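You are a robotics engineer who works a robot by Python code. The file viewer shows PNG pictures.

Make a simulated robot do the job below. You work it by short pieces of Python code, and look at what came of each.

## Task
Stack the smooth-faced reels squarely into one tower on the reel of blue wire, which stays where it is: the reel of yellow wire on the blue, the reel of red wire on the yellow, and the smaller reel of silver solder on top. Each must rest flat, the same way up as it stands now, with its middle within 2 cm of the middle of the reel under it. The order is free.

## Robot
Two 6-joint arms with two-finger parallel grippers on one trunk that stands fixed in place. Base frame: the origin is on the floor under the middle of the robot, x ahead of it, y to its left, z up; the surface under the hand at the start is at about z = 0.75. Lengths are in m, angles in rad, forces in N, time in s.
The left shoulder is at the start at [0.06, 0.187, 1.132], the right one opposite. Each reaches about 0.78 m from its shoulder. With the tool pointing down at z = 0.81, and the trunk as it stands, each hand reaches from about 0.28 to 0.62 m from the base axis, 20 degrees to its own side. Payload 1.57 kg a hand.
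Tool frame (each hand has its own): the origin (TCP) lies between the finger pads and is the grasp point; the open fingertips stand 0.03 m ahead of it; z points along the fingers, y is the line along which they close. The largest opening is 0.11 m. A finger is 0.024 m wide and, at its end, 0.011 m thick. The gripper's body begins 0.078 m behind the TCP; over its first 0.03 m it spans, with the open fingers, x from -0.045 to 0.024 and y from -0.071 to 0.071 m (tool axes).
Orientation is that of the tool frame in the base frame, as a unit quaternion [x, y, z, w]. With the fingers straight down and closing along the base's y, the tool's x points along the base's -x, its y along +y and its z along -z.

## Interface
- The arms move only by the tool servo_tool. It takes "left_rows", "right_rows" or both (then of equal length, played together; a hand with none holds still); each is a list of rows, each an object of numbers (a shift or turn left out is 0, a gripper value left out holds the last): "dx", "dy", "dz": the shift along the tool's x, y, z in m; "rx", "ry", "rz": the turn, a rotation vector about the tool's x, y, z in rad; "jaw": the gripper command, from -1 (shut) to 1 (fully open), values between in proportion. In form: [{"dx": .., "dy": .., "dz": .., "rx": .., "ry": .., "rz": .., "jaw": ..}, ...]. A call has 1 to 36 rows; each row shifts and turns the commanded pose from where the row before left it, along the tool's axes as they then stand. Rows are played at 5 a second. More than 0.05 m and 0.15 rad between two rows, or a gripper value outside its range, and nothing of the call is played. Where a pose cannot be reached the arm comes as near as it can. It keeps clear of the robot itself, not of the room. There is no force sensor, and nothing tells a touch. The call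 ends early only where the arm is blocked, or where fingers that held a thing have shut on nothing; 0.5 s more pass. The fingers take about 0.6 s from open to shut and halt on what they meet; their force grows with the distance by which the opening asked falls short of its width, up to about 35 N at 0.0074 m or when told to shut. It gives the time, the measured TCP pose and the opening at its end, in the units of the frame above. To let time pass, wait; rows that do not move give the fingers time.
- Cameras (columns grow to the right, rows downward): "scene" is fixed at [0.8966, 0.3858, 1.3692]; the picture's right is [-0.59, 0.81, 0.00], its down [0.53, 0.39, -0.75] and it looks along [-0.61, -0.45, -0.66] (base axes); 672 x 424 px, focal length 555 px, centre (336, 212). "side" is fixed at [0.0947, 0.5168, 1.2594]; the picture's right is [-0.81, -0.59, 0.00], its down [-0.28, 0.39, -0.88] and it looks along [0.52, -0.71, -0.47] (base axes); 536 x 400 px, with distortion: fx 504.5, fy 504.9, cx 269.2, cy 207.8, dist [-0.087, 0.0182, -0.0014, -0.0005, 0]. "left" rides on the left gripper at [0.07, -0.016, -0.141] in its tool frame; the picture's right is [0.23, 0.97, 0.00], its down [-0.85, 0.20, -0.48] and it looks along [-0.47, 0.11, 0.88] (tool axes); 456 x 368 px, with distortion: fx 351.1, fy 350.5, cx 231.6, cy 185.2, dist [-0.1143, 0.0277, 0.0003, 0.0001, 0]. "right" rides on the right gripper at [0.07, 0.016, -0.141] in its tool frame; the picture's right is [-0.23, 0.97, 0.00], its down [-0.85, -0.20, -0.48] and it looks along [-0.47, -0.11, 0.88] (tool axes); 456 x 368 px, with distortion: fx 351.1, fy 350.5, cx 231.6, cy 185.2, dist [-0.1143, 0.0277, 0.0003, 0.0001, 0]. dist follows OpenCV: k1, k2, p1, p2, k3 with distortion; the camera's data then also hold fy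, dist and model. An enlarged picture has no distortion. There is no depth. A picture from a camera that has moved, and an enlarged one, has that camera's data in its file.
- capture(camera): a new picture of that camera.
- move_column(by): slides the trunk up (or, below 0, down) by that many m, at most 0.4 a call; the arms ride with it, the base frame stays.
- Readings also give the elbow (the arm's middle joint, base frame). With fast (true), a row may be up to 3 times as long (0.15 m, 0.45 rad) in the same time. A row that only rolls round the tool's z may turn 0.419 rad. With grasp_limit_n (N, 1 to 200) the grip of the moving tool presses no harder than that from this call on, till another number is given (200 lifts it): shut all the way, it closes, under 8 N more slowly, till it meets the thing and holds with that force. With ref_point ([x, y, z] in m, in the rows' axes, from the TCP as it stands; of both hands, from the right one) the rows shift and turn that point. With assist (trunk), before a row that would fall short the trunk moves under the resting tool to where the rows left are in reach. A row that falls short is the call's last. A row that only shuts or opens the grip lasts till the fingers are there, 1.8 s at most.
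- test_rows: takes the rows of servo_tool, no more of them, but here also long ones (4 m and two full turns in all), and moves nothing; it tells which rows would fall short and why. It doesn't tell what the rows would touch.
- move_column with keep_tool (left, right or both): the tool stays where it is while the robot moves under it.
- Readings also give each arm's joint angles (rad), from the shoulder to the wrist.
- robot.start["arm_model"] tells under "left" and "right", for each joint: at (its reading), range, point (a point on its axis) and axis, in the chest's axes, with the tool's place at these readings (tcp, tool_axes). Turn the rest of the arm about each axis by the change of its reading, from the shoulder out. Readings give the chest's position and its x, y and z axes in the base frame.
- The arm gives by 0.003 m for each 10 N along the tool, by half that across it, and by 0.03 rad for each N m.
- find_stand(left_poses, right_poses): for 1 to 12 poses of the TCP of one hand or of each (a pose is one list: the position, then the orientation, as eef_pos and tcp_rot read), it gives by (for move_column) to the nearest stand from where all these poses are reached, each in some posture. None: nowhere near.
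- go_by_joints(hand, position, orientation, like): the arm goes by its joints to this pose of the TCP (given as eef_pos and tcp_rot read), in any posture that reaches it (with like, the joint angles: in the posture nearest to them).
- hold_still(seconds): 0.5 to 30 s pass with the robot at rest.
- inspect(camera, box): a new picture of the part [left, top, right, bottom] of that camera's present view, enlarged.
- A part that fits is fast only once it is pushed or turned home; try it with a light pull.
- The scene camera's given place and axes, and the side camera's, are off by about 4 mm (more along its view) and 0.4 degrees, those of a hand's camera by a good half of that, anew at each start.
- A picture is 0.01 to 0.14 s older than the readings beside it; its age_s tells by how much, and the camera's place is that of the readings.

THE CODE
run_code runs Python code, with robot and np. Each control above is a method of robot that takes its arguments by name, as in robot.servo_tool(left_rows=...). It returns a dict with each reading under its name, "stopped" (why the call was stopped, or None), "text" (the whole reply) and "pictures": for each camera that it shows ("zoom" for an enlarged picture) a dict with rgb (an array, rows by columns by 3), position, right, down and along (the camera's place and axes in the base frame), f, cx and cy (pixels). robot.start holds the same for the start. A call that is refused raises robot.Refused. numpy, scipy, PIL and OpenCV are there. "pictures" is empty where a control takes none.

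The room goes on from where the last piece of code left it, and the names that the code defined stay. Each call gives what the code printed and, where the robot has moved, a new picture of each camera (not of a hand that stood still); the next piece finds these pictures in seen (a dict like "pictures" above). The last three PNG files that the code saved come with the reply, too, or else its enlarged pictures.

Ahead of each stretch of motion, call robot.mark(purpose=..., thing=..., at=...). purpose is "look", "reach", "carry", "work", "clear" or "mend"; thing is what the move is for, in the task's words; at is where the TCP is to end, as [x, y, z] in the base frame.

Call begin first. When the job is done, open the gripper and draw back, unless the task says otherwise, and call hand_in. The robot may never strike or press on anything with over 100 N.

Request:
begin()

```text
The code runs in /workdir/runs/start0.
clock: 0.0
left_eef_pos: [0.4189, 0.1973, 1.0206]
left_tcp_rot: [0.0, 1.0, 0.0, -0.001]
left_opening: 0.1102
left_joint angles: [0.026, 0.374, 0.0, 1.827, 0.0, 0.942, -0.026]
left_elbow: [0.1925, 0.1912, 1.3875]
right_eef_pos: [0.3926, -0.1055, 0.9891]
right_tcp_rot: [0.0, 1.0, 0.0, 0.0]
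right_opening: 0.1098
right_joint angles: [-0.239, 0.386, 0.0, 1.958, 0.0, 0.798, 0.239]
right_elbow: [0.1977, -0.1549, 1.3814]
trunk travel left (down, up): [-0.66, 0.33]
chest position: [0.0014, 0.0013, 1.1321]
chest axes: [[1.0, -0.0002, -0.0012], [0.0002, 1.0, -0.0002], [0.0012, 0.0002, 1.0]]
at 0 s; pictures: scene, right, left, side
```

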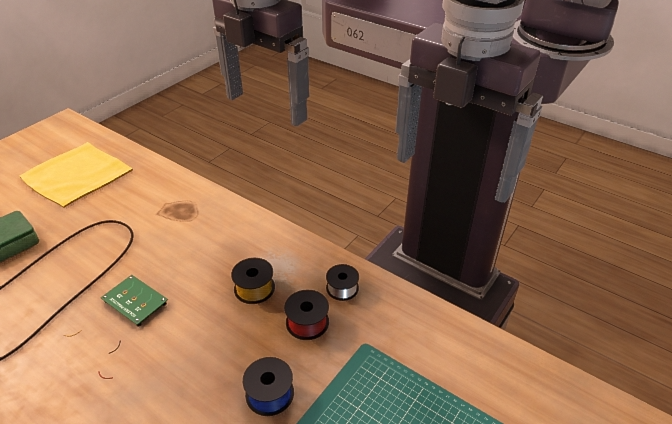

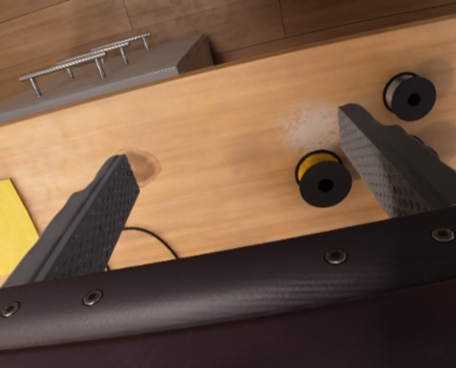

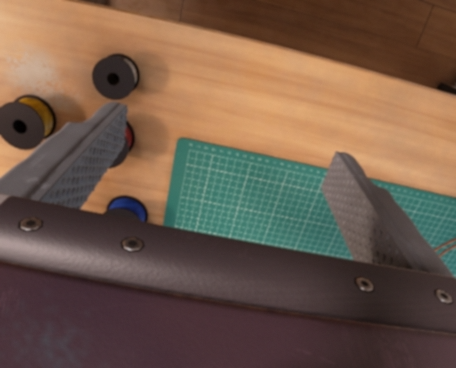

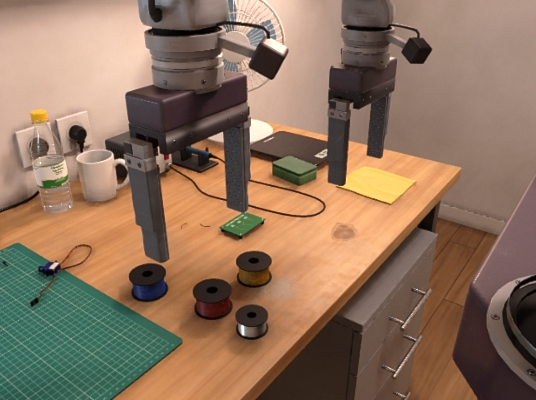

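```python
import numpy as np, cv2
from PIL import Image
print(robot.start.keys())
for k,v in robot.start['pictures'].items():
    print(k,{a:(b if a!='rgb' else b.shape) for a,b in v.items()})
print(robot.start['arm_model'])
z1=robot.inspect(camera='scene',box=[215,240,385,424])
print(z1['text'])
z2=robot.inspect(camera='side',box=[115,235,290,350])
Z1=z1['pictures']['zoom'];Z2=z2['pictures']['zoom']
for Z in (Z1,Z2): print({a:(b if a!='rgb' else b.shape) for a,b in Z.items()})
```

```text
dict_keys(['stopped', 'text', 'clock', 'left_eef_pos', 'left_tcp_rot', 'left_opening', 'left_joint angles', 'left_elbow', 'right_eef_pos', 'right_tcp_rot', 'right_opening', 'right_joint angles', 'right_elbow', 'trunk travel left (down, up)', 'chest position', 'chest axes', 'pictures', 'arm_model'])
scene {'position': array([0.8966, 0.3858, 1.3692]), 'right': array([-0.5918,  0.8061,  0.    ]), 'down': array([ 0.5307,  0.3897, -0.7527]), 'along': array([-0.6067, -0.4454, -0.6584]), 'f': 555.1, 'cx': 336.0, 'cy': 212.0, 'age_s': 0.054, 'rgb': (424, 672, 3)}
right {'position': array([ 0.3222, -0.089 ,  1.1288]), 'right': array([ 2.274e-01,  9.738e-01, -7.000e-04]), 'down': array([ 0.8554, -0.1994,  0.4779]), 'along': array([ 0.4653, -0.1092, -0.8784]), 'f': 351.1, 'cx': 231.6, 'cy': 185.2, 'fy': 350.5, 'dist': array([-1.143e-01,  2.770e-02,  3.000e-04,  1.000e-04,  0.000e+00]), 'model': 'radial', 'age_s': 0.042, 'rgb': (368, 456, 3)}
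left {'position': array([0.3493, 0.1818, 1.1588]), 'right': array([-2.269e-01,  9.739e-01, -7.000e-04]), 'down': array([0.8561, 0.1998, 0.4765]), 'along': array([ 0.4642,  0.1075, -0.8792]), 'f': 351.1, 'cx': 231.6, 'cy': 185.2, 'fy': 350.5, 'dist': array([-1.143e-01,  2.770e-02,  3.000e-04,  1.000e-04,  0.000e+00]), 'model': 'radial', 'age_s': 0.036, 'rgb': (368, 456, 3)}
side {'position': array([0.0947, 0.5168, 1.2594]), 'right': array([-0.8109, -0.5852,  0.    ]), 'down': array([-0.2779,  0.385 , -0.8801]), 'along': array([ 0.515 , -0.7136, -0.4748]), 'f': 504.5, 'cx': 269.2, 'cy': 207.8, 'fy': 504.9, 'dist': array([-0.087 ,  0.0182, -0.0014, -0.0005,  0.    ]), 'model': 'radial', 'age_s': 0.037, 'rgb': (400, 536, 3)}
{'left': {'at': [0.02688, 0.37263, 0.0, 1.82701, -0.00017, 0.94178, -0.02688], 'range': [[-2.25147, 2.25147], [-0.31416, 2.70526], [0.0, 0.0], [0.03491, 2.56563], [-2.86234, 2.86234], [-0.95993, 2.00713], [-3.00197, 3.00197]], 'point': [[0.0588, 0.1871, -0.0996], [0.0587, 0.1871, 0.0004], [0.0898, 0.1879, 0.0803], [0.1934, 0.1907, 0.2545], [0.2781, 0.1929, 0.2343], [0.4164, 0.1967, 0.1339], [0.4165, 0.1967, 0.0639]], 'axis': [[-0.0012, -0.0002, 1.0], [-0.0268, 0.9996, 0.0002], [0.0, 0.0, 0.0], [-0.0268, 0.9996, 0.0002], [-0.809, -0.0218, 0.5873], [-0.0267, 0.9996, 0.0003], [-0.0013, -0.0004, 1.0]], 'slides': [False, False, False, False, False, False, False], 'tcp': [0.4167, 0.1968, -0.1091], 'tool_axes': [[-1.0, 0.0002, -0.0013], [0.0002, 1.0, 0.0004], [0.0013, 0.0004, -1.0]]}, 'right': {'at': [-0.23841, 0.38502, 0.0, 1.95878, 0.0, 0.79779, 0.23859], 'range': [[-2.25147, 2.25147], [-0.31416, 2.70526], [0.0, 0.0], [0.03491, 2.56563], [-2.86234, 2.86234], [-0.95993, 2.00713], [-3.00197, 3.00197]], 'point': [[0.0588, -0.1876, -0.0996], [0.0587, -0.1876, 0.0004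], [0.0899, -0.1801, 0.0798], [0.1927, -0.155, 0.2528], [0.2713, -0.1359, 0.2206], [0.3903, -0.107, 0.1014], [0.3904, -0.107, 0.0314]], 'axis': [[0.0012, 0.0002, -1.0], [-0.2362, 0.9717, 0.0], [0.0, 0.0, 0.0], [-0.2362, 0.9717, 0.0], [0.6963, 0.1692, -0.6975], [-0.2363, 0.9717, -0.0001], [0.0011, 0.0002, -1.0]], 'slides': [False, False, False, False, False, False, False], 'tcp': [0.3906, -0.107, -0.1416], 'tool_axes': [[-1.0, 0.0001, -0.0011], [0.0001, 1.0, 0.0002], [0.0011, 0.0002, -1.0]]}}
2.30 times; it has an f, cx and cy of its own
{'position': array([0.8966, 0.3858, 1.3692]), 'right': array([-0.5918,  0.8061,  0.    ]), 'down': array([ 0.5307,  0.3897, -0.7527]), 'along': array([-0.6067, -0.4454, -0.6584]), 'f': 1279.1, 'cx': 419.0, 'cy': -64.5, 'age_s': 0.054, 'rgb': (424, 672, 3)}
{'position': array([0.0947, 0.5168, 1.2594]), 'right': array([-0.8109, -0.5852,  0.    ]), 'down': array([-0.2779,  0.385 , -0.8801]), 'along': array([ 0.515 , -0.7136, -0.4748]), 'f': 1523.1, 'cx': 472.6, 'cy': -61.4, 'age_s': 0.037, 'rgb': (396, 536, 3)}
at 0 s; pictures: 002_zoom.png, 003_zoom.png
```

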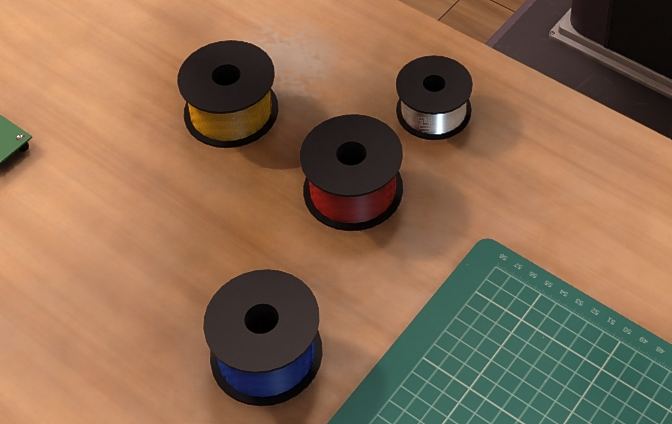

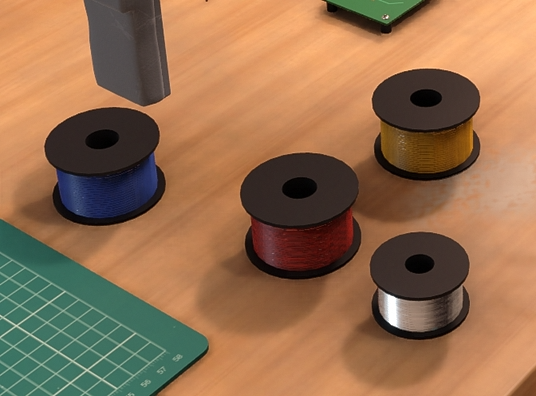

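```python
def ray(C,u,v):
    fy=C.get('fy',C['f'])
    if 'dist' in C:
        K=np.array([[C['f'],0,C['cx']],[0,fy,C['cy']],[0,0,1.]])
        x,y=cv2.undistortPoints(np.array([[[u,v]]],float),K,np.array(C['dist']))[0,0]
    else:
        x=(u-C['cx'])/C['f'];y=(v-C['cy'])/fy
    d=np.array(C['along'])+x*np.array(C['right'])+y*np.array(C['down'])
    return np.array(C['position']),d/np.linalg.norm(d)
def proj(C,P):
    P=np.atleast_2d(P)-C['position']
    x=P@C['right'];y=P@C['down'];z=P@C['along']
    x=x/z;y=y/z
    if 'dist' in C:
        k1,k2,p1,p2,k3=C['dist'];r2=x*x+y*y
        s=1+k1*r2+k2*r2**2+k3*r2**3
        x,y=x*s+2*p1*x*y+p2*(r2+2*x*x), y*s+p1*(r2+2*y*y)+2*p2*x*y
    return np.stack([C['cx']+C['f']*x,C['cy']+C.get('fy',C['f'])*y],1)
def tri(rays):
    A=np.zeros((3,3));b=np.zeros(3)
    for o,d in rays:
        M=np.eye(3)-np.outer(d,d);A+=M;b+=M@o
    p=np.linalg.solve(A,b)
    return p,[np.linalg.norm(np.cross(p-o,d)) for o,d in rays]
def onz(C,u,v,z):
    o,d=ray(C,u,v);return o+d*(z-o[2])/d[2]
px={'yellow':((226,75),(426,98)),'red':((351,153),(299,187.5)),'silver':((434,83),(419.5,263.5)),'blue':((261.5,318),(102,139))}
S=robot.start['pictures']
est={}
for k,(a,b) in px.items():
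    p,e=tri([ray(Z1,*a),ray(Z2,*b)]);est[k]=p
    print(k,p.round(4),np.round(e,4),proj(S['left'],p).round(1),proj(S['right'],p).round(1))
ZZ={}
for k,p in est.items():
    for cam in ('scene','side'):
        u,v=proj(S[cam],p-[0,0,.02])[0]
        h=36 if cam=='scene' else 33
        ZZ[k,cam]=robot.inspect(camera=cam,box=[int(u-h),int(v-h),int(u+h),min(int(v+h),424)])['pictures']['zoom']
for cam in ('scene','side'):
    ims=[ZZ[k,cam]['rgb'] for k in est]
    print([i.shape for i in ims])
    Image.fromarray(np.vstack([np.hstack(ims[:2]),np.hstack(ims[2:])])).save(cam+'_m.png')
```

```text
yellow [ 0.5278 -0.0364  0.7776] [0.0026 0.0026] [[ 17.  123.8]] [[317.6 183.1]]
red [0.5309 0.0661 0.7785] [0.0025 0.0025] [[101.1 143.8]] [[406.4 167.8]]
silver [0.4513 0.0691 0.7706] [0.0024 0.0024] [[111.   76.1]] [[405.6  97.9]]
blue [0.6444 0.0962 0.7781] [0.0029 0.0029] [[119.2 225.7]] [[427.6 240. ]]
[(424, 672, 3), (424, 672, 3), (424, 672, 3), (424, 672, 3)]
[(396, 536, 3), (396, 536, 3), (396, 536, 3), (396, 536, 3)]
at 0 s; pictures: scene_m.png, side_m.png
```

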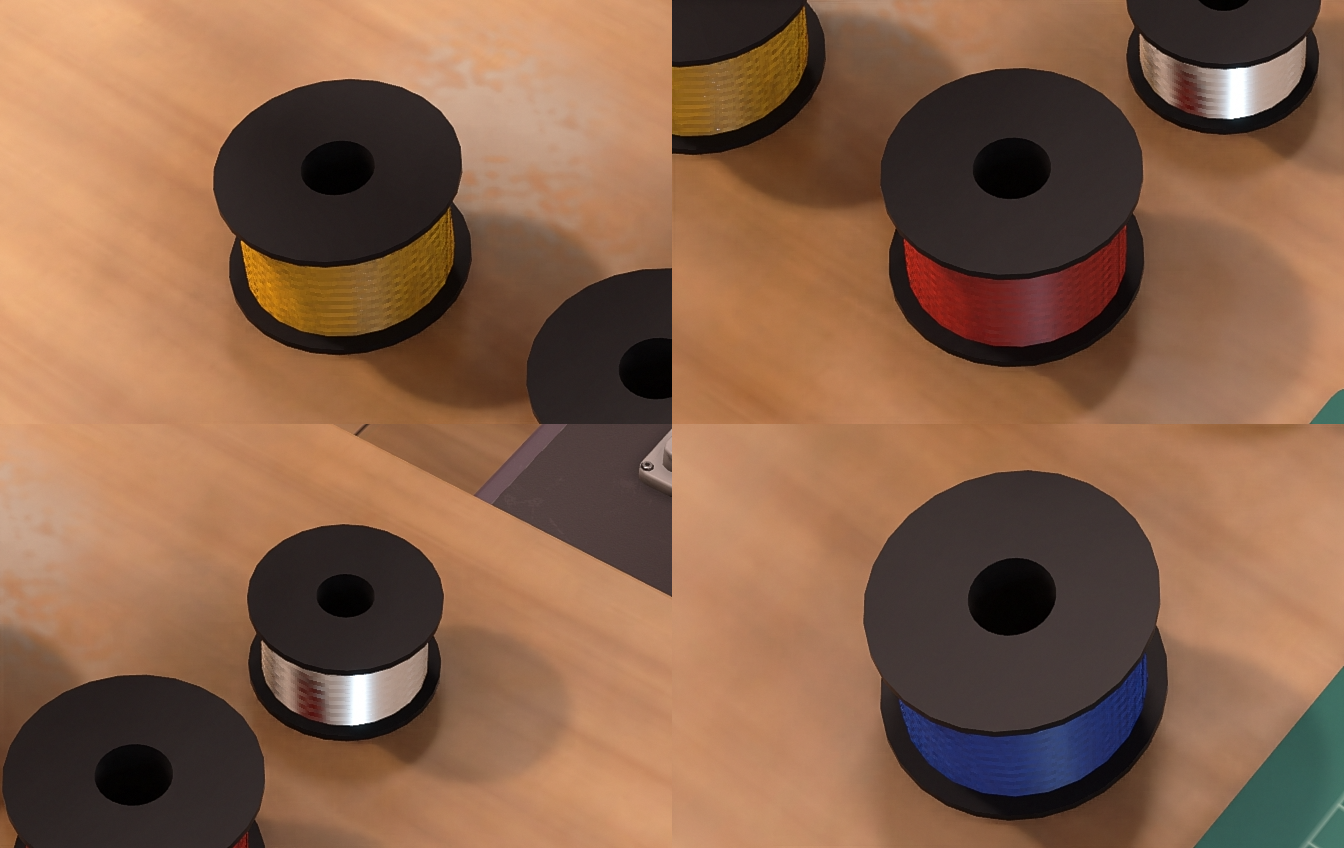

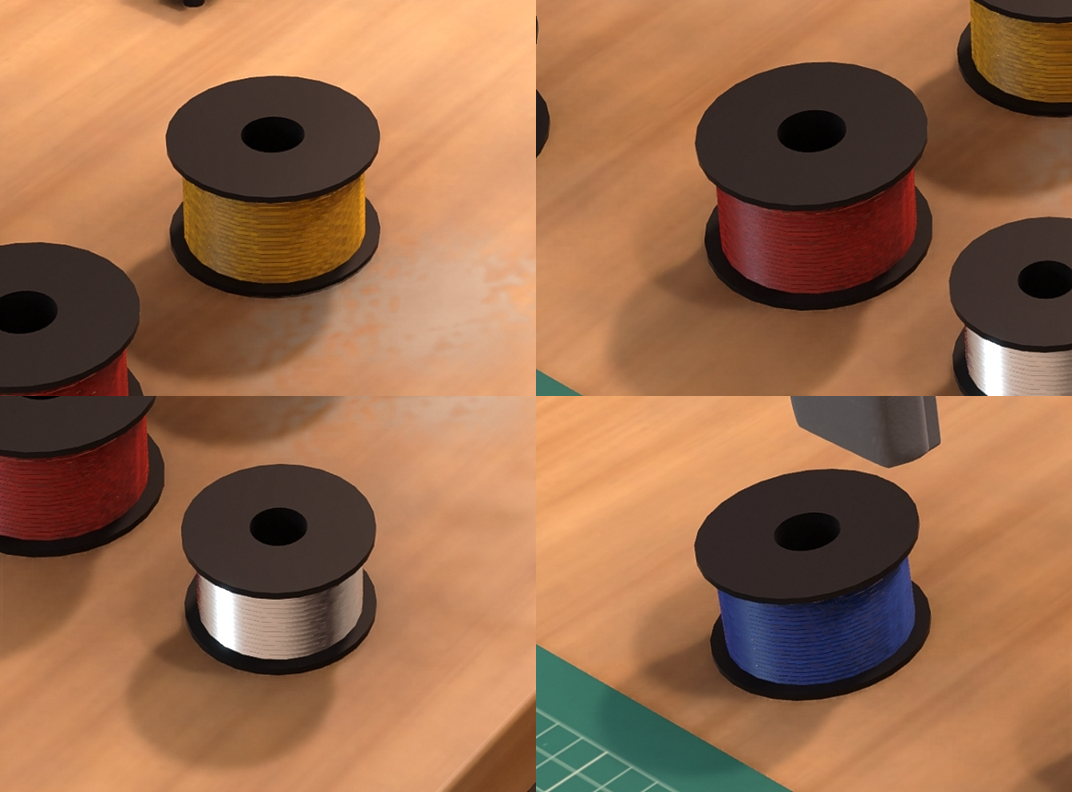

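```python
for k,cam,(u,v) in [('yellow','left',(36,123)),('silver','left',(116,77)),('yellow','right',(324,180)),('silver','right',(411,97))]:
    h=36
    ZZ[k,cam]=robot.inspect(camera=cam,box=[max(0,u-h),v-h,u+h,v+h])['pictures']['zoom']
ims=[ZZ[k]['rgb'] for k in [('yellow','left'),('silver','left'),('yellow','right'),('silver','right')]]
print([i.shape for i in ims])
Image.fromarray(np.vstack([np.hstack(ims[:2]),np.hstack(ims[2:])])).save('hand_m.png')
```

```text
[(373, 456, 3), (373, 456, 3), (373, 456, 3), (373, 456, 3)]
at 0 s; pictures: hand_m.png
```

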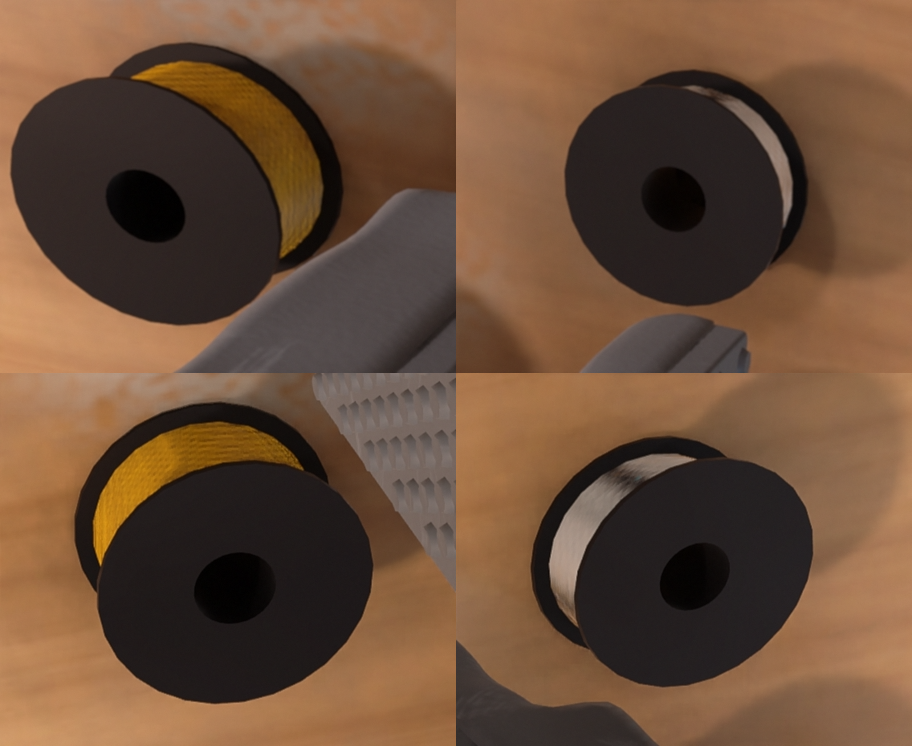

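```python
from scipy.optimize import least_squares
from scipy.spatial.transform import Rotation as Rot
from scipy import ndimage as ndi
holes={('yellow','scene'):(338,167),('red','scene'):(1012-672,168),('silver','scene'):(345,595-424),('blue','scene'):(1012-672,596-424),
('yellow','side'):(273,134),('red','side'):(812-536,131),('silver','side'):(278,526-396),('blue','side'):(807-536,531-396),
('yellow','left'):(146,205),('silver','left'):(673-456,199),('yellow','right'):(235,588-373),('silver','right'):(694-456,576-373)}
def outline(rgb,seed,thr=88):
    g=cv2.GaussianBlur(rgb,(0,0),0.8).astype(float)
    m=(g[...,0]<thr)&(g[...,2]<70)
    cs,_=cv2.findContours(m.astype(np.uint8),cv2.RETR_LIST,cv2.CHAIN_APPROX_NONE)
    return np.vstack([c[:,0] for c in cs if len(c)>60]).astype(float)
def holec(rgb,seed):
    g=cv2.GaussianBlur(rgb.astype(np.float32).mean(2),(0,0),1.)
    u,v=seed
    inner=g[v-4:v+4,u-4:u+4].mean()
    outer=np.median([g[v,u+60],g[v,max(u-60,0)],g[v-45,u],g[v+45,u]])
    lab,_=ndi.label(g<(inner+outer)/2+3)
    m=ndi.binary_fill_holes(lab==lab[v,u])
    c=max(cv2.findContours(m.astype(np.uint8),cv2.RETR_EXTERNAL,cv2.CHAIN_APPROX_NONE)[0],key=len)
    return cv2.fitEllipse(c)
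HC={}
for k,s in holes.items():
    e=holec(ZZ[k]['rgb'],s);HC[k]=np.array(e[0]);print(k,np.round(e[0],1),np.round(e[1],1))
cams=['scene','side','left','right'];names=list(est)
def adj(C,d):
    R=Rot.from_rotvec(d[3:]).as_matrix();D=dict(C)
    D['position']=np.array(C['position'])+d[:3]
    for a in('right','down','along'):D[a]=R@np.array(C[a])
    return D
def back(C,uv,z):
    x=(uv[:,0]-C['cx'])/C['f'];y=(uv[:,1]-C['cy'])/C.get('fy',C['f'])
    d=C['along']+x[:,None]*C['right']+y[:,None]*C['down']
    return C['position']+d*((z-C['position'][2])/d[:,2])[:,None]
def unpack(p):
    xy=dict(zip(names,p[:8].reshape(4,2)));zt,Hb,Hs,Rb,Rs=p[8:13]
    return xy,zt,Hb,Hs,Rb,Rs,dict(zip(cams,p[13:].reshape(4,6)))
T=0.002
def sd(C,uv,c,zt,H,R):
    return np.min([np.linalg.norm(back(C,uv,z)[:,:2]-c,axis=1)-R for z in(zt,zt+T,zt+H-T,zt+H)],0)
def res(p,E=None):
    xy,zt,Hb,Hs,Rb,Rs,dc=unpack(p);r=[]
    for (n,c),uv in HC.items():
        C=adj(ZZ[n,c],dc[c]);H=Hs if n=='silver' else Hb;R=Rs if n=='silver' else Rb
        r+=list((proj(C,np.r_[xy[n],zt+H])[0]-uv)/1.0)
        if E is not None:
            s=sd(C,E[n,c],xy[n],zt,H,R)
            r+=list(s/0.0004*np.sqrt(20/len(s)))
    for c in cams:
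        s=1 if c in('scene','side') else .6
        r+=list(dc[c][:3]/(0.003*s))+list(dc[c][3:]/(0.005*s))
    if E is None: r+=[(Hb-.038)/.001,(Rb-.031)/.001,(Rs-.025)/.001]
    return np.array(r)
p0=np.r_[np.concatenate([est[n][:2] for n in names]),.745,.038,.03,.031,.025,np.zeros(24)]
f=least_squares(res,p0,x_scale=.003);print(f.x[:13].round(4),f.cost);print(f.x[13:].reshape(4,6).round(4))
p=f.x
# radius estimate by radial edge search
def edges(C,c,zt,H,R,w=0.004):
    g=cv2.GaussianBlur(C['rgb'][...,0].astype(np.float32),(0,0),0.8);pts=[]
    for z in(zt,zt+H):
        for a in np.linspace(0,2*np.pi,90,endpoint=False):
            rr=np.linspace(R-w,R+w,81)
            P=np.c_[c[0]+rr*np.cos(a),c[1]+rr*np.sin(a),np.full(81,z)]
            uv=proj(C,P)
            if uv.min()<1 or uv[:,0].max()>g.shape[1]-2 or uv[:,1].max()>g.shape[0]-2: continue
            if sd(C,uv[40:41],c,zt,H,R)[0]<-0.0015: continue
            # not in front of the winding
            q=uv[-1:]
            if min(np.linalg.norm(back(C,q,zz)[0,:2]-c) for zz in np.linspace(zt,zt+H,10))<R: continue
            v=ndi.map_coordinates(g,[uv[:,1],uv[:,0]],order=1)
            d=np.gradient(v);i=np.argmax(d)
            if 2<i<78 and v[-1]>100 and v[max(i-12,0)]<90: pts.append(uv[i])
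    return np.array(pts)
for it in range(3):
    xy,zt,Hb,Hs,Rb,Rs,dc=unpack(p)
    E={(n,c):edges(adj(ZZ[n,c],dc[c]),xy[n],zt,Hs if n=='silver' else Hb,Rs if n=='silver' else Rb) for n,c in HC}
    f=least_squares(res,p,args=(E,),x_scale=.003,loss='soft_l1',f_scale=2);p=f.x
    print(p[:13].round(4),f.cost,[len(e) for e in E.values()])
print(p[13:].reshape(4,6).round(4))
print(np.sqrt(np.diag(np.linalg.inv(f.jac.T@f.jac)))[:13].round(4))
xy,zt,Hb,Hs,Rb,Rs,dc=unpack(p)
def draw(C,items,im=None):
    im=C['rgb'].copy() if im is None else im
    a=np.linspace(0,2*np.pi,80)
    for c,z,R in items:
        uv=proj(C,np.c_[c[0]+R*np.cos(a),c[1]+R*np.sin(a),np.full(80,z)])
        cv2.polylines(im,[np.round(uv*16).astype(np.int32)],True,(0,255,0),1,cv2.LINE_AA,4)
    return im
for cam in('scene','side'):
    ims=[]
    for n in names:
        H,R=(Hs,Rs) if n=='silver' else (Hb,Rb)
        ims.append(draw(adj(ZZ[n,cam],dc[cam]),[(xy[n],zt,R),(xy[n],zt+H,R)]))
    Image.fromarray(np.vstack([np.hstack(ims[:2]),np.hstack(ims[2:])])).save(cam+'_m.png')
```

```text
('yellow', 'scene') [337.2 167.7] [53.  73.2]
('red', 'scene') [339.2 168. ] [60.5 76.7]
('silver', 'scene') [345.1 171.4] [42.7 56.8]
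('blue', 'scene') [339.6 172.3] [75.2 88. ]
('yellow', 'side') [272.1 134.3] [35.2 62.4]
('red', 'side') [275.2 130.8] [41.4 68. ]
('silver', 'side') [277.9 130.4] [37.4 56.6]
('blue', 'side') [270.8 135.3] [36.6 65.6]
('yellow', 'left') [145.4 205.9] [63.1 85.7]
('silver', 'left') [217.4 199.1] [58.6 67.9]
('yellow', 'right') [234.2 214.6] [68.9 81.2]
('silver', 'right') [237.9 203.3] [58.7 74.9]
[ 0.5294 -0.0306  0.5321  0.0704  0.4532  0.0734  0.645   0.1008  0.7445
  0.038   0.0304  0.031   0.025 ] 3.028152905401177
[[-0.0016 -0.0012 -0.0006 -0.0004  0.0011 -0.0019]
 [ 0.0014  0.0015  0.0004  0.0013 -0.0012  0.0049]
 [-0.0003  0.0011  0.0016 -0.0004 -0.001   0.0004]
 [ 0.0004 -0.0012 -0.0015 -0.0017  0.0003 -0.0007]]
[ 0.5294 -0.0306  0.5322  0.0704  0.4533  0.0733  0.6451  0.1006  0.7488
  0.0341  0.0262  0.0298  0.0238] 43.86856957382517 [96, 93, 94, 99, 88, 90, 91, 85, 65, 96, 93, 114]
[ 0.5295 -0.0307  0.5323  0.0704  0.4534  0.0733  0.6452  0.1005  0.7486
  0.034   0.0261  0.0299  0.0239] 16.289967406745347 [106, 105, 113, 104, 113, 116, 119, 118, 72, 94, 91, 112]
[ 0.5295 -0.0307  0.5323  0.0704  0.4534  0.0733  0.6453  0.1005  0.7486
  0.034   0.0261  0.0299  0.0239] 16.64885825328675 [107, 105, 113, 104, 113, 116, 119, 118, 72, 94, 91, 112]
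[[-0.0014 -0.0017 -0.0011 -0.0009  0.0008 -0.0031]
 [ 0.001   0.0015 -0.0006  0.0009 -0.0028  0.0047]
 [-0.0004  0.0012  0.0031  0.0006 -0.0004  0.0004]
 [ 0.0006 -0.0011 -0.002  -0.0024  0.     -0.0001]]
[0.0015 0.0016 0.0014 0.0014 0.0013 0.0014 0.0016 0.0014 0.0023 0.0002
 0.0002 0.0001 0.0001]
at 0 s; pictures: scene_m.png, side_m.png
```

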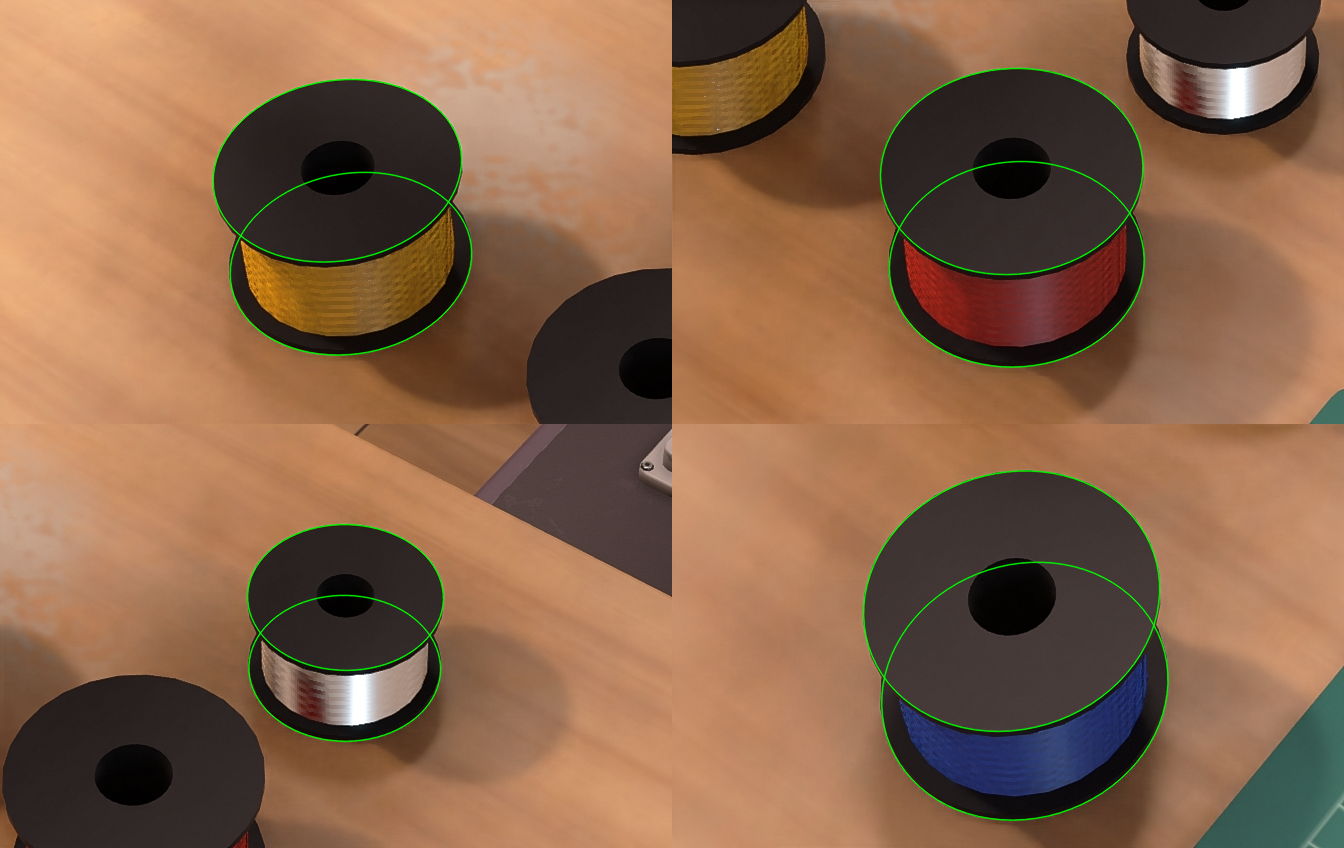

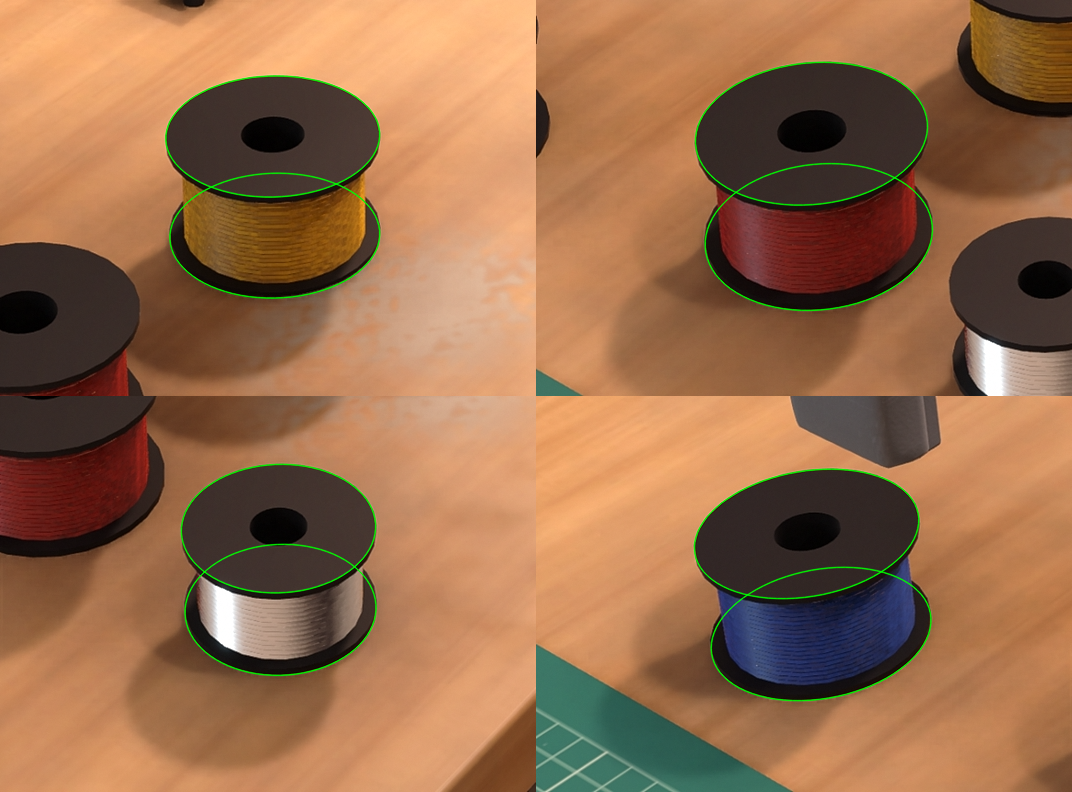

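```python
ZT=0.749
SH={'left':np.array([0.060,0.188]),'right':np.array([0.060,-0.1863])}
R0=np.diag([-1.,1,-1])
def ori(hand,pos,tilt,yaw=None):
    if yaw is None:
        d=np.array(pos[:2])-SH[hand];yaw=np.arctan2(d[1],d[0])
    return Rot.from_euler('z',yaw).as_matrix()@Rot.from_euler('y',-tilt).as_matrix()@R0
state=robot.start
def cur(hand): return np.array(state[hand+'_eef_pos']),Rot.from_quat(state[hand+'_tcp_rot']).as_matrix()
def mkrows(start,poses):
    P,R=start;rows=[]
    for q in poses:
        d=R.T@(q[0]-P);r=Rot.from_matrix(R.T@q[1]).as_rotvec()
        row=dict(zip(['dx','dy','dz','rx','ry','rz'],map(float,np.r_[d,r])))
        if len(q)>2 and q[2] is not None: row['jaw']=float(q[2])
        rows.append(row);P,R=q[0],q[1]
    return rows
for hand,td in[('right',40),('right',44),('left',22),('left',27)]:
    t=np.radians(td)
    for n,lvl in[('yellow',1),('red',2),('silver',3)]:
        g=np.r_[xy[n],ZT+.037];b=np.r_[xy['blue'],ZT+.037+.034*lvl]
        W=[g+[0,0,.06],g,g+[0,0,.034*lvl+.03],b+[0,0,.03],b]
        r=robot.test_rows(**{hand+'_rows':mkrows(cur(hand),[(w,ori(hand,w,t)) for w in W])})
        print(hand,td,n,r['text'])
print(r.keys())
```

```text
right 40 yellow right hand would fall short: row 1, 2, 3, 4, 5 (row 1: the arm can't take that pose from this posture; short by 0.088 m and 0.332 rad; another posture of the arm reaches the last pose; with assist the robot looks for a place from which the rows are in reach)
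right 40 red right hand would fall short: row 1, 2, 3, 4 (row 1: the arm can't take that pose from this posture; short by 0.094 m and 0.297 rad; another posture of the arm reaches the last pose; with assist the robot looks for a place from which the rows are in reach)
right 40 silver right hand would fall short: row 4 (row 4: the arm can't take that pose from this posture; short by 0.064 m and 0.035 rad; another posture of the arm reaches the last pose; with assist the robot looks for a place from which the rows are in reach)
right 44 yellow right hand would fall short: row 1, 2, 3, 4, 5 (row 1: the arm can't take that pose from this posture; short by 0.1 m and 0.401 rad; another posture of the arm reaches the last pose; with assist the robot looks for a place from which the rows are in reach)
right 44 red right hand would fall short: row 1, 2, 3, 4 (row 1: the arm can't take that pose from this posture; short by 0.113 m and 0.384 rad; another posture of the arm reaches the last pose; with assist the robot looks for a place from which the rows are in reach)
right 44 silver every row is in reach
left 22 yellow every row is in reach
left 22 red every row is in reach
left 22 silver left hand would fall short: row 1 (row 1: the arm can't take that pose from this posture; short by 0.035 m and 0.087 rad; another posture of the arm reaches the last pose; with assist the robot looks for a place from which the rows are in reach)
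left 27 yellow every row is in reach
left 27 red every row is in reach
left 27 silver left hand would fall short: row 1, 2, 3, 4 (row 1: the arm can't take that pose from this posture; short by 0.059 m and 0.14 rad; another posture of the arm reaches the last pose; with assist the robot looks for a place from which the rows are in reach)
dict_keys(['stopped', 'text', 'left hand would fall short', 'pictures'])
at 0 s; pictures: scene, side
```

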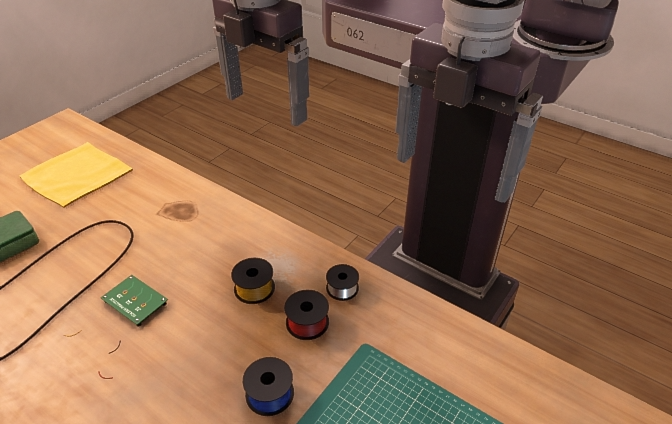

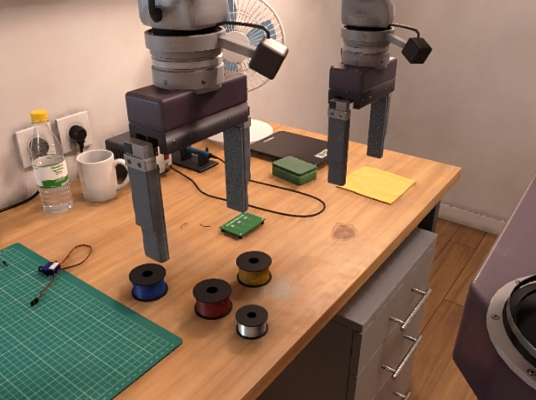

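```python
AM=robot.start['arm_model']
CP=np.array(robot.start['chest position']);CA=np.array(robot.start['chest axes']).T
def fk(hand,q,dz=0,pts=False):
    m=AM[hand];R=np.eye(3);t=np.zeros(3);J=[]
    for i in range(7):
        a=np.array(m['axis'][i]);pt=np.array(m['point'][i])
        J.append(CA@(R@pt+t)+CP+[0,0,dz])
        if np.linalg.norm(a)<.5: continue
        Ri=Rot.from_rotvec(a/np.linalg.norm(a)*(q[i]-m['at'][i])).as_matrix()
        t=R@(pt-Ri@pt)+t;R=R@Ri
    P=CA@(R@np.array(m['tcp'])+t)+CP+[0,0,dz];Rt=CA@R@np.array(m['tool_axes']).T
    return (P,Rt,J) if pts else (P,Rt)
def ikp(hand,P,R,dz):
    def full(x): return [x[0],x[1],0,x[2],0,x[3],x[4]]
    def r(x):
        p,Rt=fk(hand,full(x),dz);return np.r_[p-P,.2*Rot.from_matrix(Rt.T@R).as_rotvec()]
    f=least_squares(r,[0,.8,1.5,.3,0]);return np.array(full(f.x)),np.sqrt(2*f.cost)
print(fk('left',robot.start['left_joint angles'])[0],fk('right',robot.start['right_joint angles'])[0])
for dz in(0,-.05,-.1,-.15):
  for td in(17,19,22):
    t=np.radians(td);s=''
    for n,z in[('yellow',.786),('red',.786),('silver',.784),('blue',.82),('blue',.91)]:
        w=np.r_[xy[n],z];q,e=ikp('left',w,ori('left',w,t),dz)
        s+=f' {n} el{q[3]:.2f} w{q[5]:.2f} e{e:.3f}|'
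    print(dz,td,s)
```

```text
[0.4178169  0.19764133 1.02197253] [ 0.39187493 -0.10558299  0.9898765 ]
0 17  yellow el1.35 w0.30 e0.000| red el1.55 w0.18 e0.000| silver el1.95 w-0.11 e0.000| blue el0.71 w0.74 e0.000| blue el0.80 w0.87 e0.000|
0 19  yellow el1.40 w0.23 e0.000| red el1.59 w0.11 e0.000| silver el1.98 w-0.18 e0.000| blue el0.82 w0.64 e0.000| blue el0.90 w0.77 e0.000|
0 22  yellow el1.47 w0.12 e0.000| red el1.65 w0.00 e0.000| silver el2.03 w-0.28 e0.000| blue el0.95 w0.51 e0.000| blue el1.03 w0.64 e0.000|
-0.05 17  yellow el1.42 w0.37 e0.000| red el1.61 w0.26 e0.000| silver el2.01 w-0.01 e0.000| blue el0.79 w0.80 e0.000| blue el0.75 w0.99 e0.000|
-0.05 19  yellow el1.47 w0.30 e0.000| red el1.66 w0.19 e0.000| silver el2.05 w-0.08 e0.000| blue el0.89 w0.70 e0.000| blue el0.87 w0.89 e0.000|
-0.05 22  yellow el1.54 w0.20 e0.000| red el1.72 w0.08 e0.000| silver el2.10 w-0.18 e0.000| blue el1.02 w0.57 e0.000| blue el1.00 w0.76 e0.000|
-0.1 17  yellow el1.45 w0.47 e0.000| red el1.64 w0.36 e0.000| silver el2.04 w0.12 e0.000| blue el0.80 w0.89 e0.000| blue el0.62 w1.15 e0.000|
-0.1 19  yellow el1.50 w0.40 e0.000| red el1.69 w0.29 e0.000| silver el2.08 w0.05 e0.000| blue el0.90 w0.79 e0.000| blue el0.76 w1.04 e0.000|
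-0.1 22  yellow el1.57 w0.29 e0.000| red el1.75 w0.19 e0.000| silver el2.13 w-0.05 e0.000| blue el1.03 w0.67 e0.000| blue el0.92 w0.90 e0.000|
-0.15 17  yellow el1.44 w0.58 e0.000| red el1.63 w0.48 e0.000| silver el2.03 w0.27 e0.000| blue el0.73 w1.02 e0.000| blue el0.25 w1.43 e0.002|
-0.15 19  yellow el1.49 w0.52 e0.000| red el1.68 w0.42 e0.000| silver el2.07 w0.21 e0.000| blue el0.85 w0.92 e0.000| blue el0.52 w1.26 e0.000|
-0.15 22  yellow el1.57 w0.41 e0.000| red el1.75 w0.32 e0.000| silver el2.13 w0.11 e0.000| blue el0.99 w0.78 e0.000| blue el0.76 w1.08 e0.000|
at 0 s; pictures: none, as the robot has not moved
```

```python
from math import comb
def jaw(w): return w/0.11*2-1
def ease(s): s=np.clip(s,0,1);return s*s*(3-2*s)
def bez(cp,n=400):
    cp=np.array(cp);k=len(cp)-1;t=np.linspace(0,1,n)[:,None]
    return sum(comb(k,i)*t**i*(1-t)**(k-i)*cp[i] for i in range(k+1))
def along(curve,s):
    L=np.r_[0,np.cumsum(np.linalg.norm(np.diff(curve,axis=0),axis=1))]
    return np.array([np.interp(s*L[-1],L,curve[:,i]) for i in range(3)])
def radial(c):
    d=np.array(c[:2])-SH['left'];return np.r_[d/np.linalg.norm(d),0]
def grasp(c,z): return np.r_[c,z]-0.003*radial(c)
def show(r):
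    global state
    state=r;print(r['text'])
TL=np.radians(18)
gY=grasp(xy['yellow'],ZT+.0365)
robot.mark(purpose='reach',thing='reel of yellow wire',at=gY.tolist())
show(robot.move_column(by=-0.12))
P,R=cur('left');Pr,Rr=cur('right')
pre=gY+[0,0,.045]-0.008*radial(gY)
cv=bez([P,pre+[0,0,.05]-0.01*radial(gY),pre]);N=12
Lp=[];Rp=[]
Rend=ori('left',pre,TL);yawY=np.arctan2(*radial(gY)[1::-1])
for i in range(1,N+1):
    s=ease(i/N);w=along(cv,s)
    Lp.append((w,ori('left',w,TL*s,yawY*s),jaw(.11+(.082-.11)*min(1,i/7))))
    Rp.append((Pr+np.array([0,-.10,0])*ease(i/8),Rr))
rowsL=mkrows((P,R),Lp);rowsR=mkrows((Pr,Rr),Rp)
print(np.array([q[0] for q in Lp]).round(3))
print(robot.test_rows(left_rows=rowsL,right_rows=rowsR)['text'])
```

```text
clock: 2.0
left_eef_pos: [0.4193, 0.1982, 0.9008]
left_tcp_rot: [0.0, 1.0, 0.0, -0.001]
left_opening: 0.1102
left_joint angles: [0.026, 0.374, 0.0, 1.826, 0.0, 0.944, -0.028]
left_elbow: [0.1954, 0.1919, 1.2663]
right_eef_pos: [0.3926, -0.1069, 0.8695]
right_tcp_rot: [0.0, 1.0, 0.0, 0.0]
right_opening: 0.1098
right_joint angles: [-0.239, 0.384, 0.0, 1.958, 0.0, 0.799, 0.239]
right_elbow: [0.1936, -0.1552, 1.264]
trunk travel left (down, up): [-0.54, 0.45]
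chest position: [0.0017, 0.0003, 1.0115]
chest axes: [[1.0, 0.0, -0.001], [0.0, 1.0, -0.0002], [0.001, 0.0002, 1.0]]
[[ 0.421  0.193  0.9  ]
 [ 0.427  0.18   0.899]
 [ 0.435  0.16   0.897]
 [ 0.446  0.135  0.894]
 [ 0.457  0.107  0.89 ]
 [ 0.47   0.077  0.884]
 [ 0.483  0.048  0.878]
 [ 0.495  0.021  0.869]
 [ 0.506 -0.002  0.859]
 [ 0.514 -0.018  0.847]
 [ 0.518 -0.025  0.835]
 [ 0.52  -0.026  0.83 ]]
every row is in reach
at 2 s; pictures: scene, right, left, side
```

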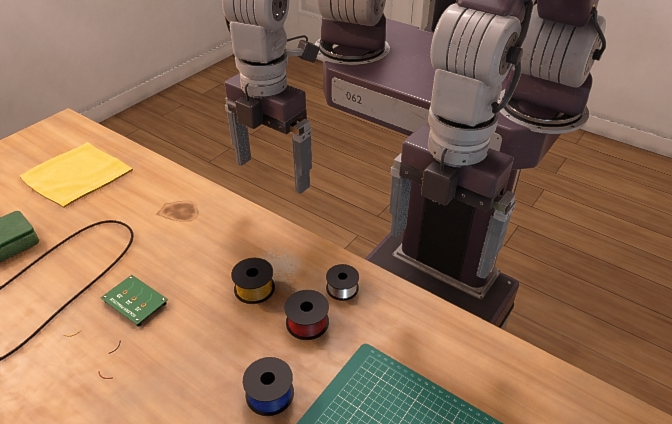

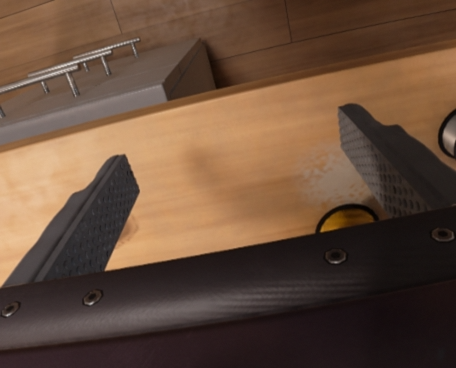

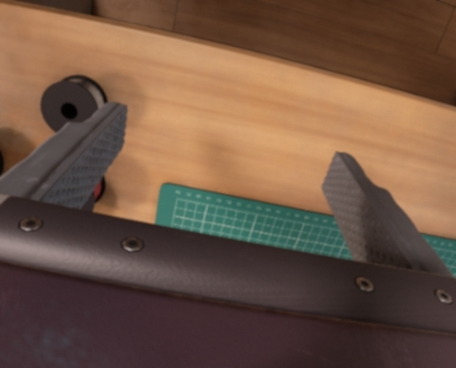

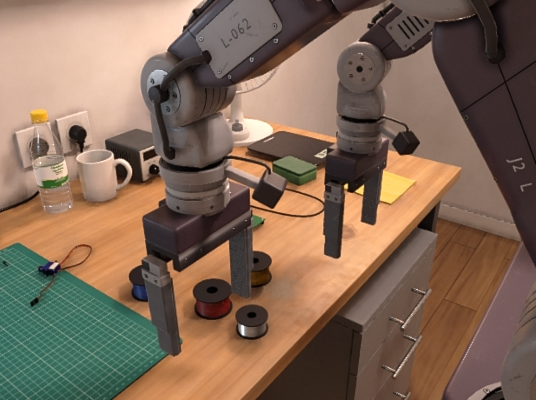

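```python
show(robot.servo_tool(left_rows=rowsL,right_rows=rowsR))
print(pre,Rot.from_matrix(Rend).as_quat())
C=robot.capture(camera='left')['pictures']['left']
u,v=proj(C,np.r_[xy['yellow'],ZT+.017])[0];print(u,v)
Zl=robot.inspect(camera='left',box=[int(u-90),int(v-80),int(u+90),int(v+70)])['pictures']['zoom']
im=draw(Zl,[(xy['yellow'],ZT,.03),(xy['yellow'],ZT+.034,.03),(xy['yellow'],ZT+.034,.009)])
Image.fromarray(im).resize((912,746)).save('a.png')
```

```text
clock: 5.6
left_eef_pos: [0.5173, -0.0288, 0.833]
left_tcp_rot: [0.213, 0.965, -0.032, 0.152]
left_opening: 0.0817
left_joint angles: [-0.443, 0.733, 0.0, 1.539, -0.01, 0.557, 0.016]
left_elbow: [0.2556, 0.0935, 1.2031]
right_eef_pos: [0.3929, -0.207, 0.8702]
right_tcp_rot: [0.0, 1.0, 0.0, 0.0]
right_opening: 0.1098
right_joint angles: [0.058, 0.354, 0.0, 2.005, 0.0, 0.784, -0.058]
right_elbow: [0.191, -0.1943, 1.2675]
left joints allow a turn about the tool's z of: [2.967, -2.967]
right joints allow a turn about the tool's z of: [2.967, -2.967]
trunk travel left (down, up): [-0.54, 0.45]
chest position: [0.0009, -0.0012, 1.0125]
chest axes: [[1.0, 0.0, -0.0013], [0.0, 1.0, 0.0006], [0.0013, -0.0006, 1.0]]
[ 0.51953408 -0.0260763   0.8305    ] [ 0.21359563  0.96431591 -0.03383022  0.15273263]
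237.69128547023195 114.4473873319471
at 6 s; pictures: scene, right, left, side, a.png
```

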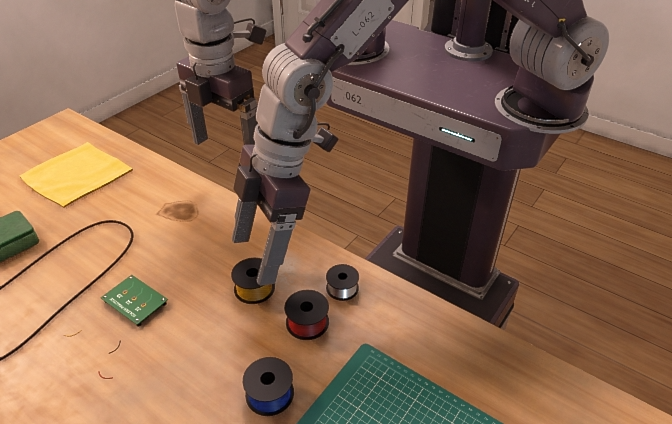

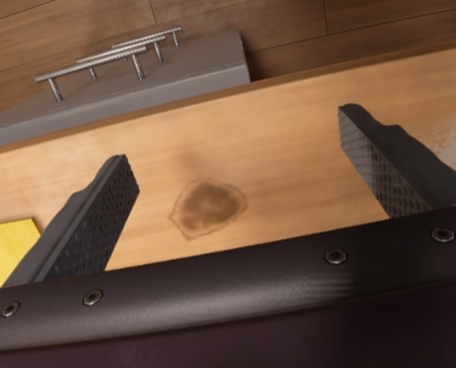

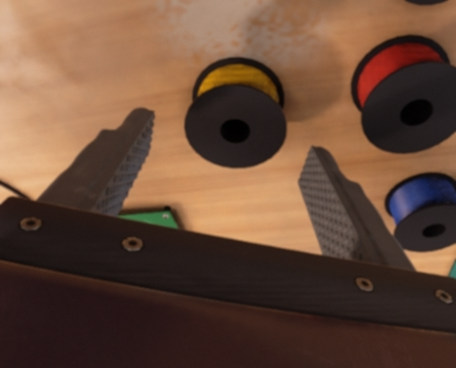

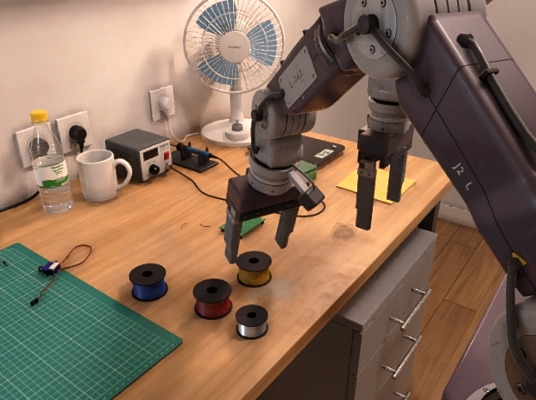

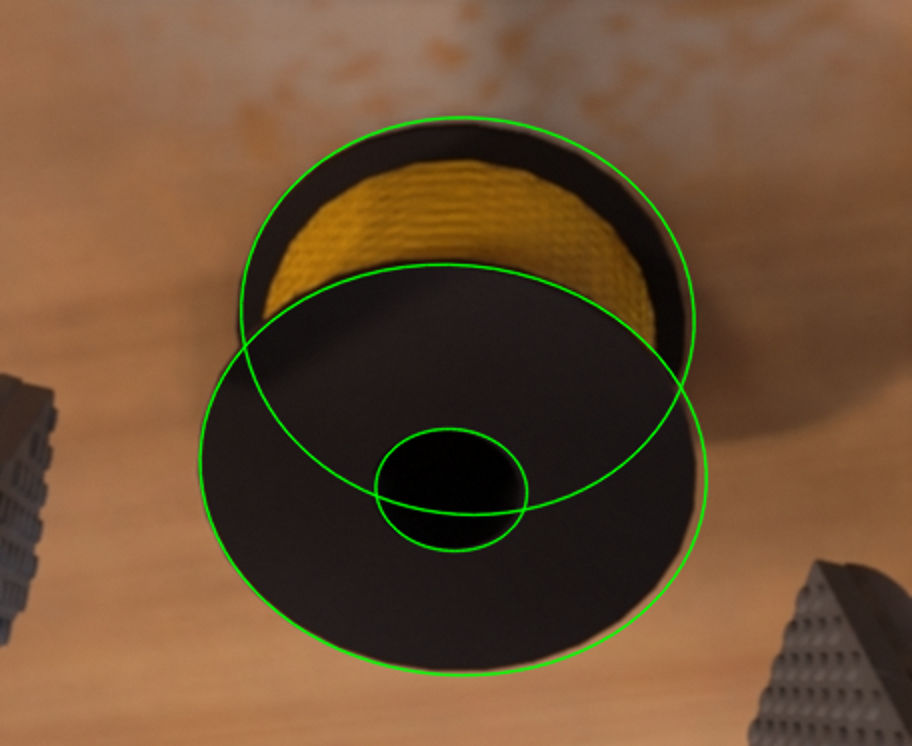

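```python
def fkcur(): return fk('left',state['left_joint angles'],-0.12)[0]
print('fk',fkcur())
P,R=cur('left');P=(P+fkcur())/2
N=5
poses=[(P+(gY-P)*ease(i/N),Rend) for i in range(1,N+1)]
rows=mkrows((P,Rend),poses)+[{'jaw':-1}]
show(robot.servo_tool(left_rows=rows,grasp_limit_n=22))
print(gY,'fk',fkcur())
def look(c,z,h=45,cams=('scene','side'),name='a.png',items=None):
    ims=[];out={}
    for cam in cams:
        u,v=proj(adj(S[cam],dc[cam]),np.r_[c[:2],z])[0]
        Hh,Ww=S[cam]['rgb'].shape[:2]
        Z=robot.inspect(camera=cam,box=[int(u-h),int(v-h),int(u+h),min(int(v+h),Hh)])['pictures']['zoom'];Z=adj(Z,dc[cam]);out[cam]=Z
        im=draw(Z,items) if items else Z['rgb']
        ims.append(cv2.resize(im,(int(im.shape[1]*560/im.shape[0]),560),interpolation=cv2.INTER_CUBIC))
    Image.fromarray(np.hstack(ims)).save(name);return out
o=look(xy['yellow'],ZT+.025)
```

```text
fk [ 0.51622239 -0.02668385  0.83449633]
clock: 8.1
left_eef_pos: [0.5283, -0.0302, 0.7835]
left_tcp_rot: [0.213, 0.965, -0.032, 0.152]
left_opening: 0.0582
left_joint angles: [-0.433, 0.864, 0.0, 1.501, 0.0, 0.463, -0.003]
left_elbow: [0.2774, 0.0881, 1.1705]
right_eef_pos: [0.3932, -0.2068, 0.8703]
right_tcp_rot: [0.0, 1.0, 0.0, 0.0]
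right_opening: 0.1098
right_joint angles: [0.056, 0.354, 0.0, 2.005, 0.0, 0.784, -0.056]
right_elbow: [0.191, -0.1943, 1.2675]
left joints allow a turn about the tool's z of: [2.967, -2.967]
trunk travel left (down, up): [-0.54, 0.45]
chest position: [0.0012, -0.0013, 1.0125]
chest axes: [[1.0, 0.0, -0.0015], [0.0, 1.0, 0.0007], [0.0015, -0.0007, 1.0]]
[ 0.5267858  -0.02945455  0.7855    ] fk [ 0.5265076  -0.02729847  0.78548585]
at 8 s; pictures: scene, left, side, a.png
```

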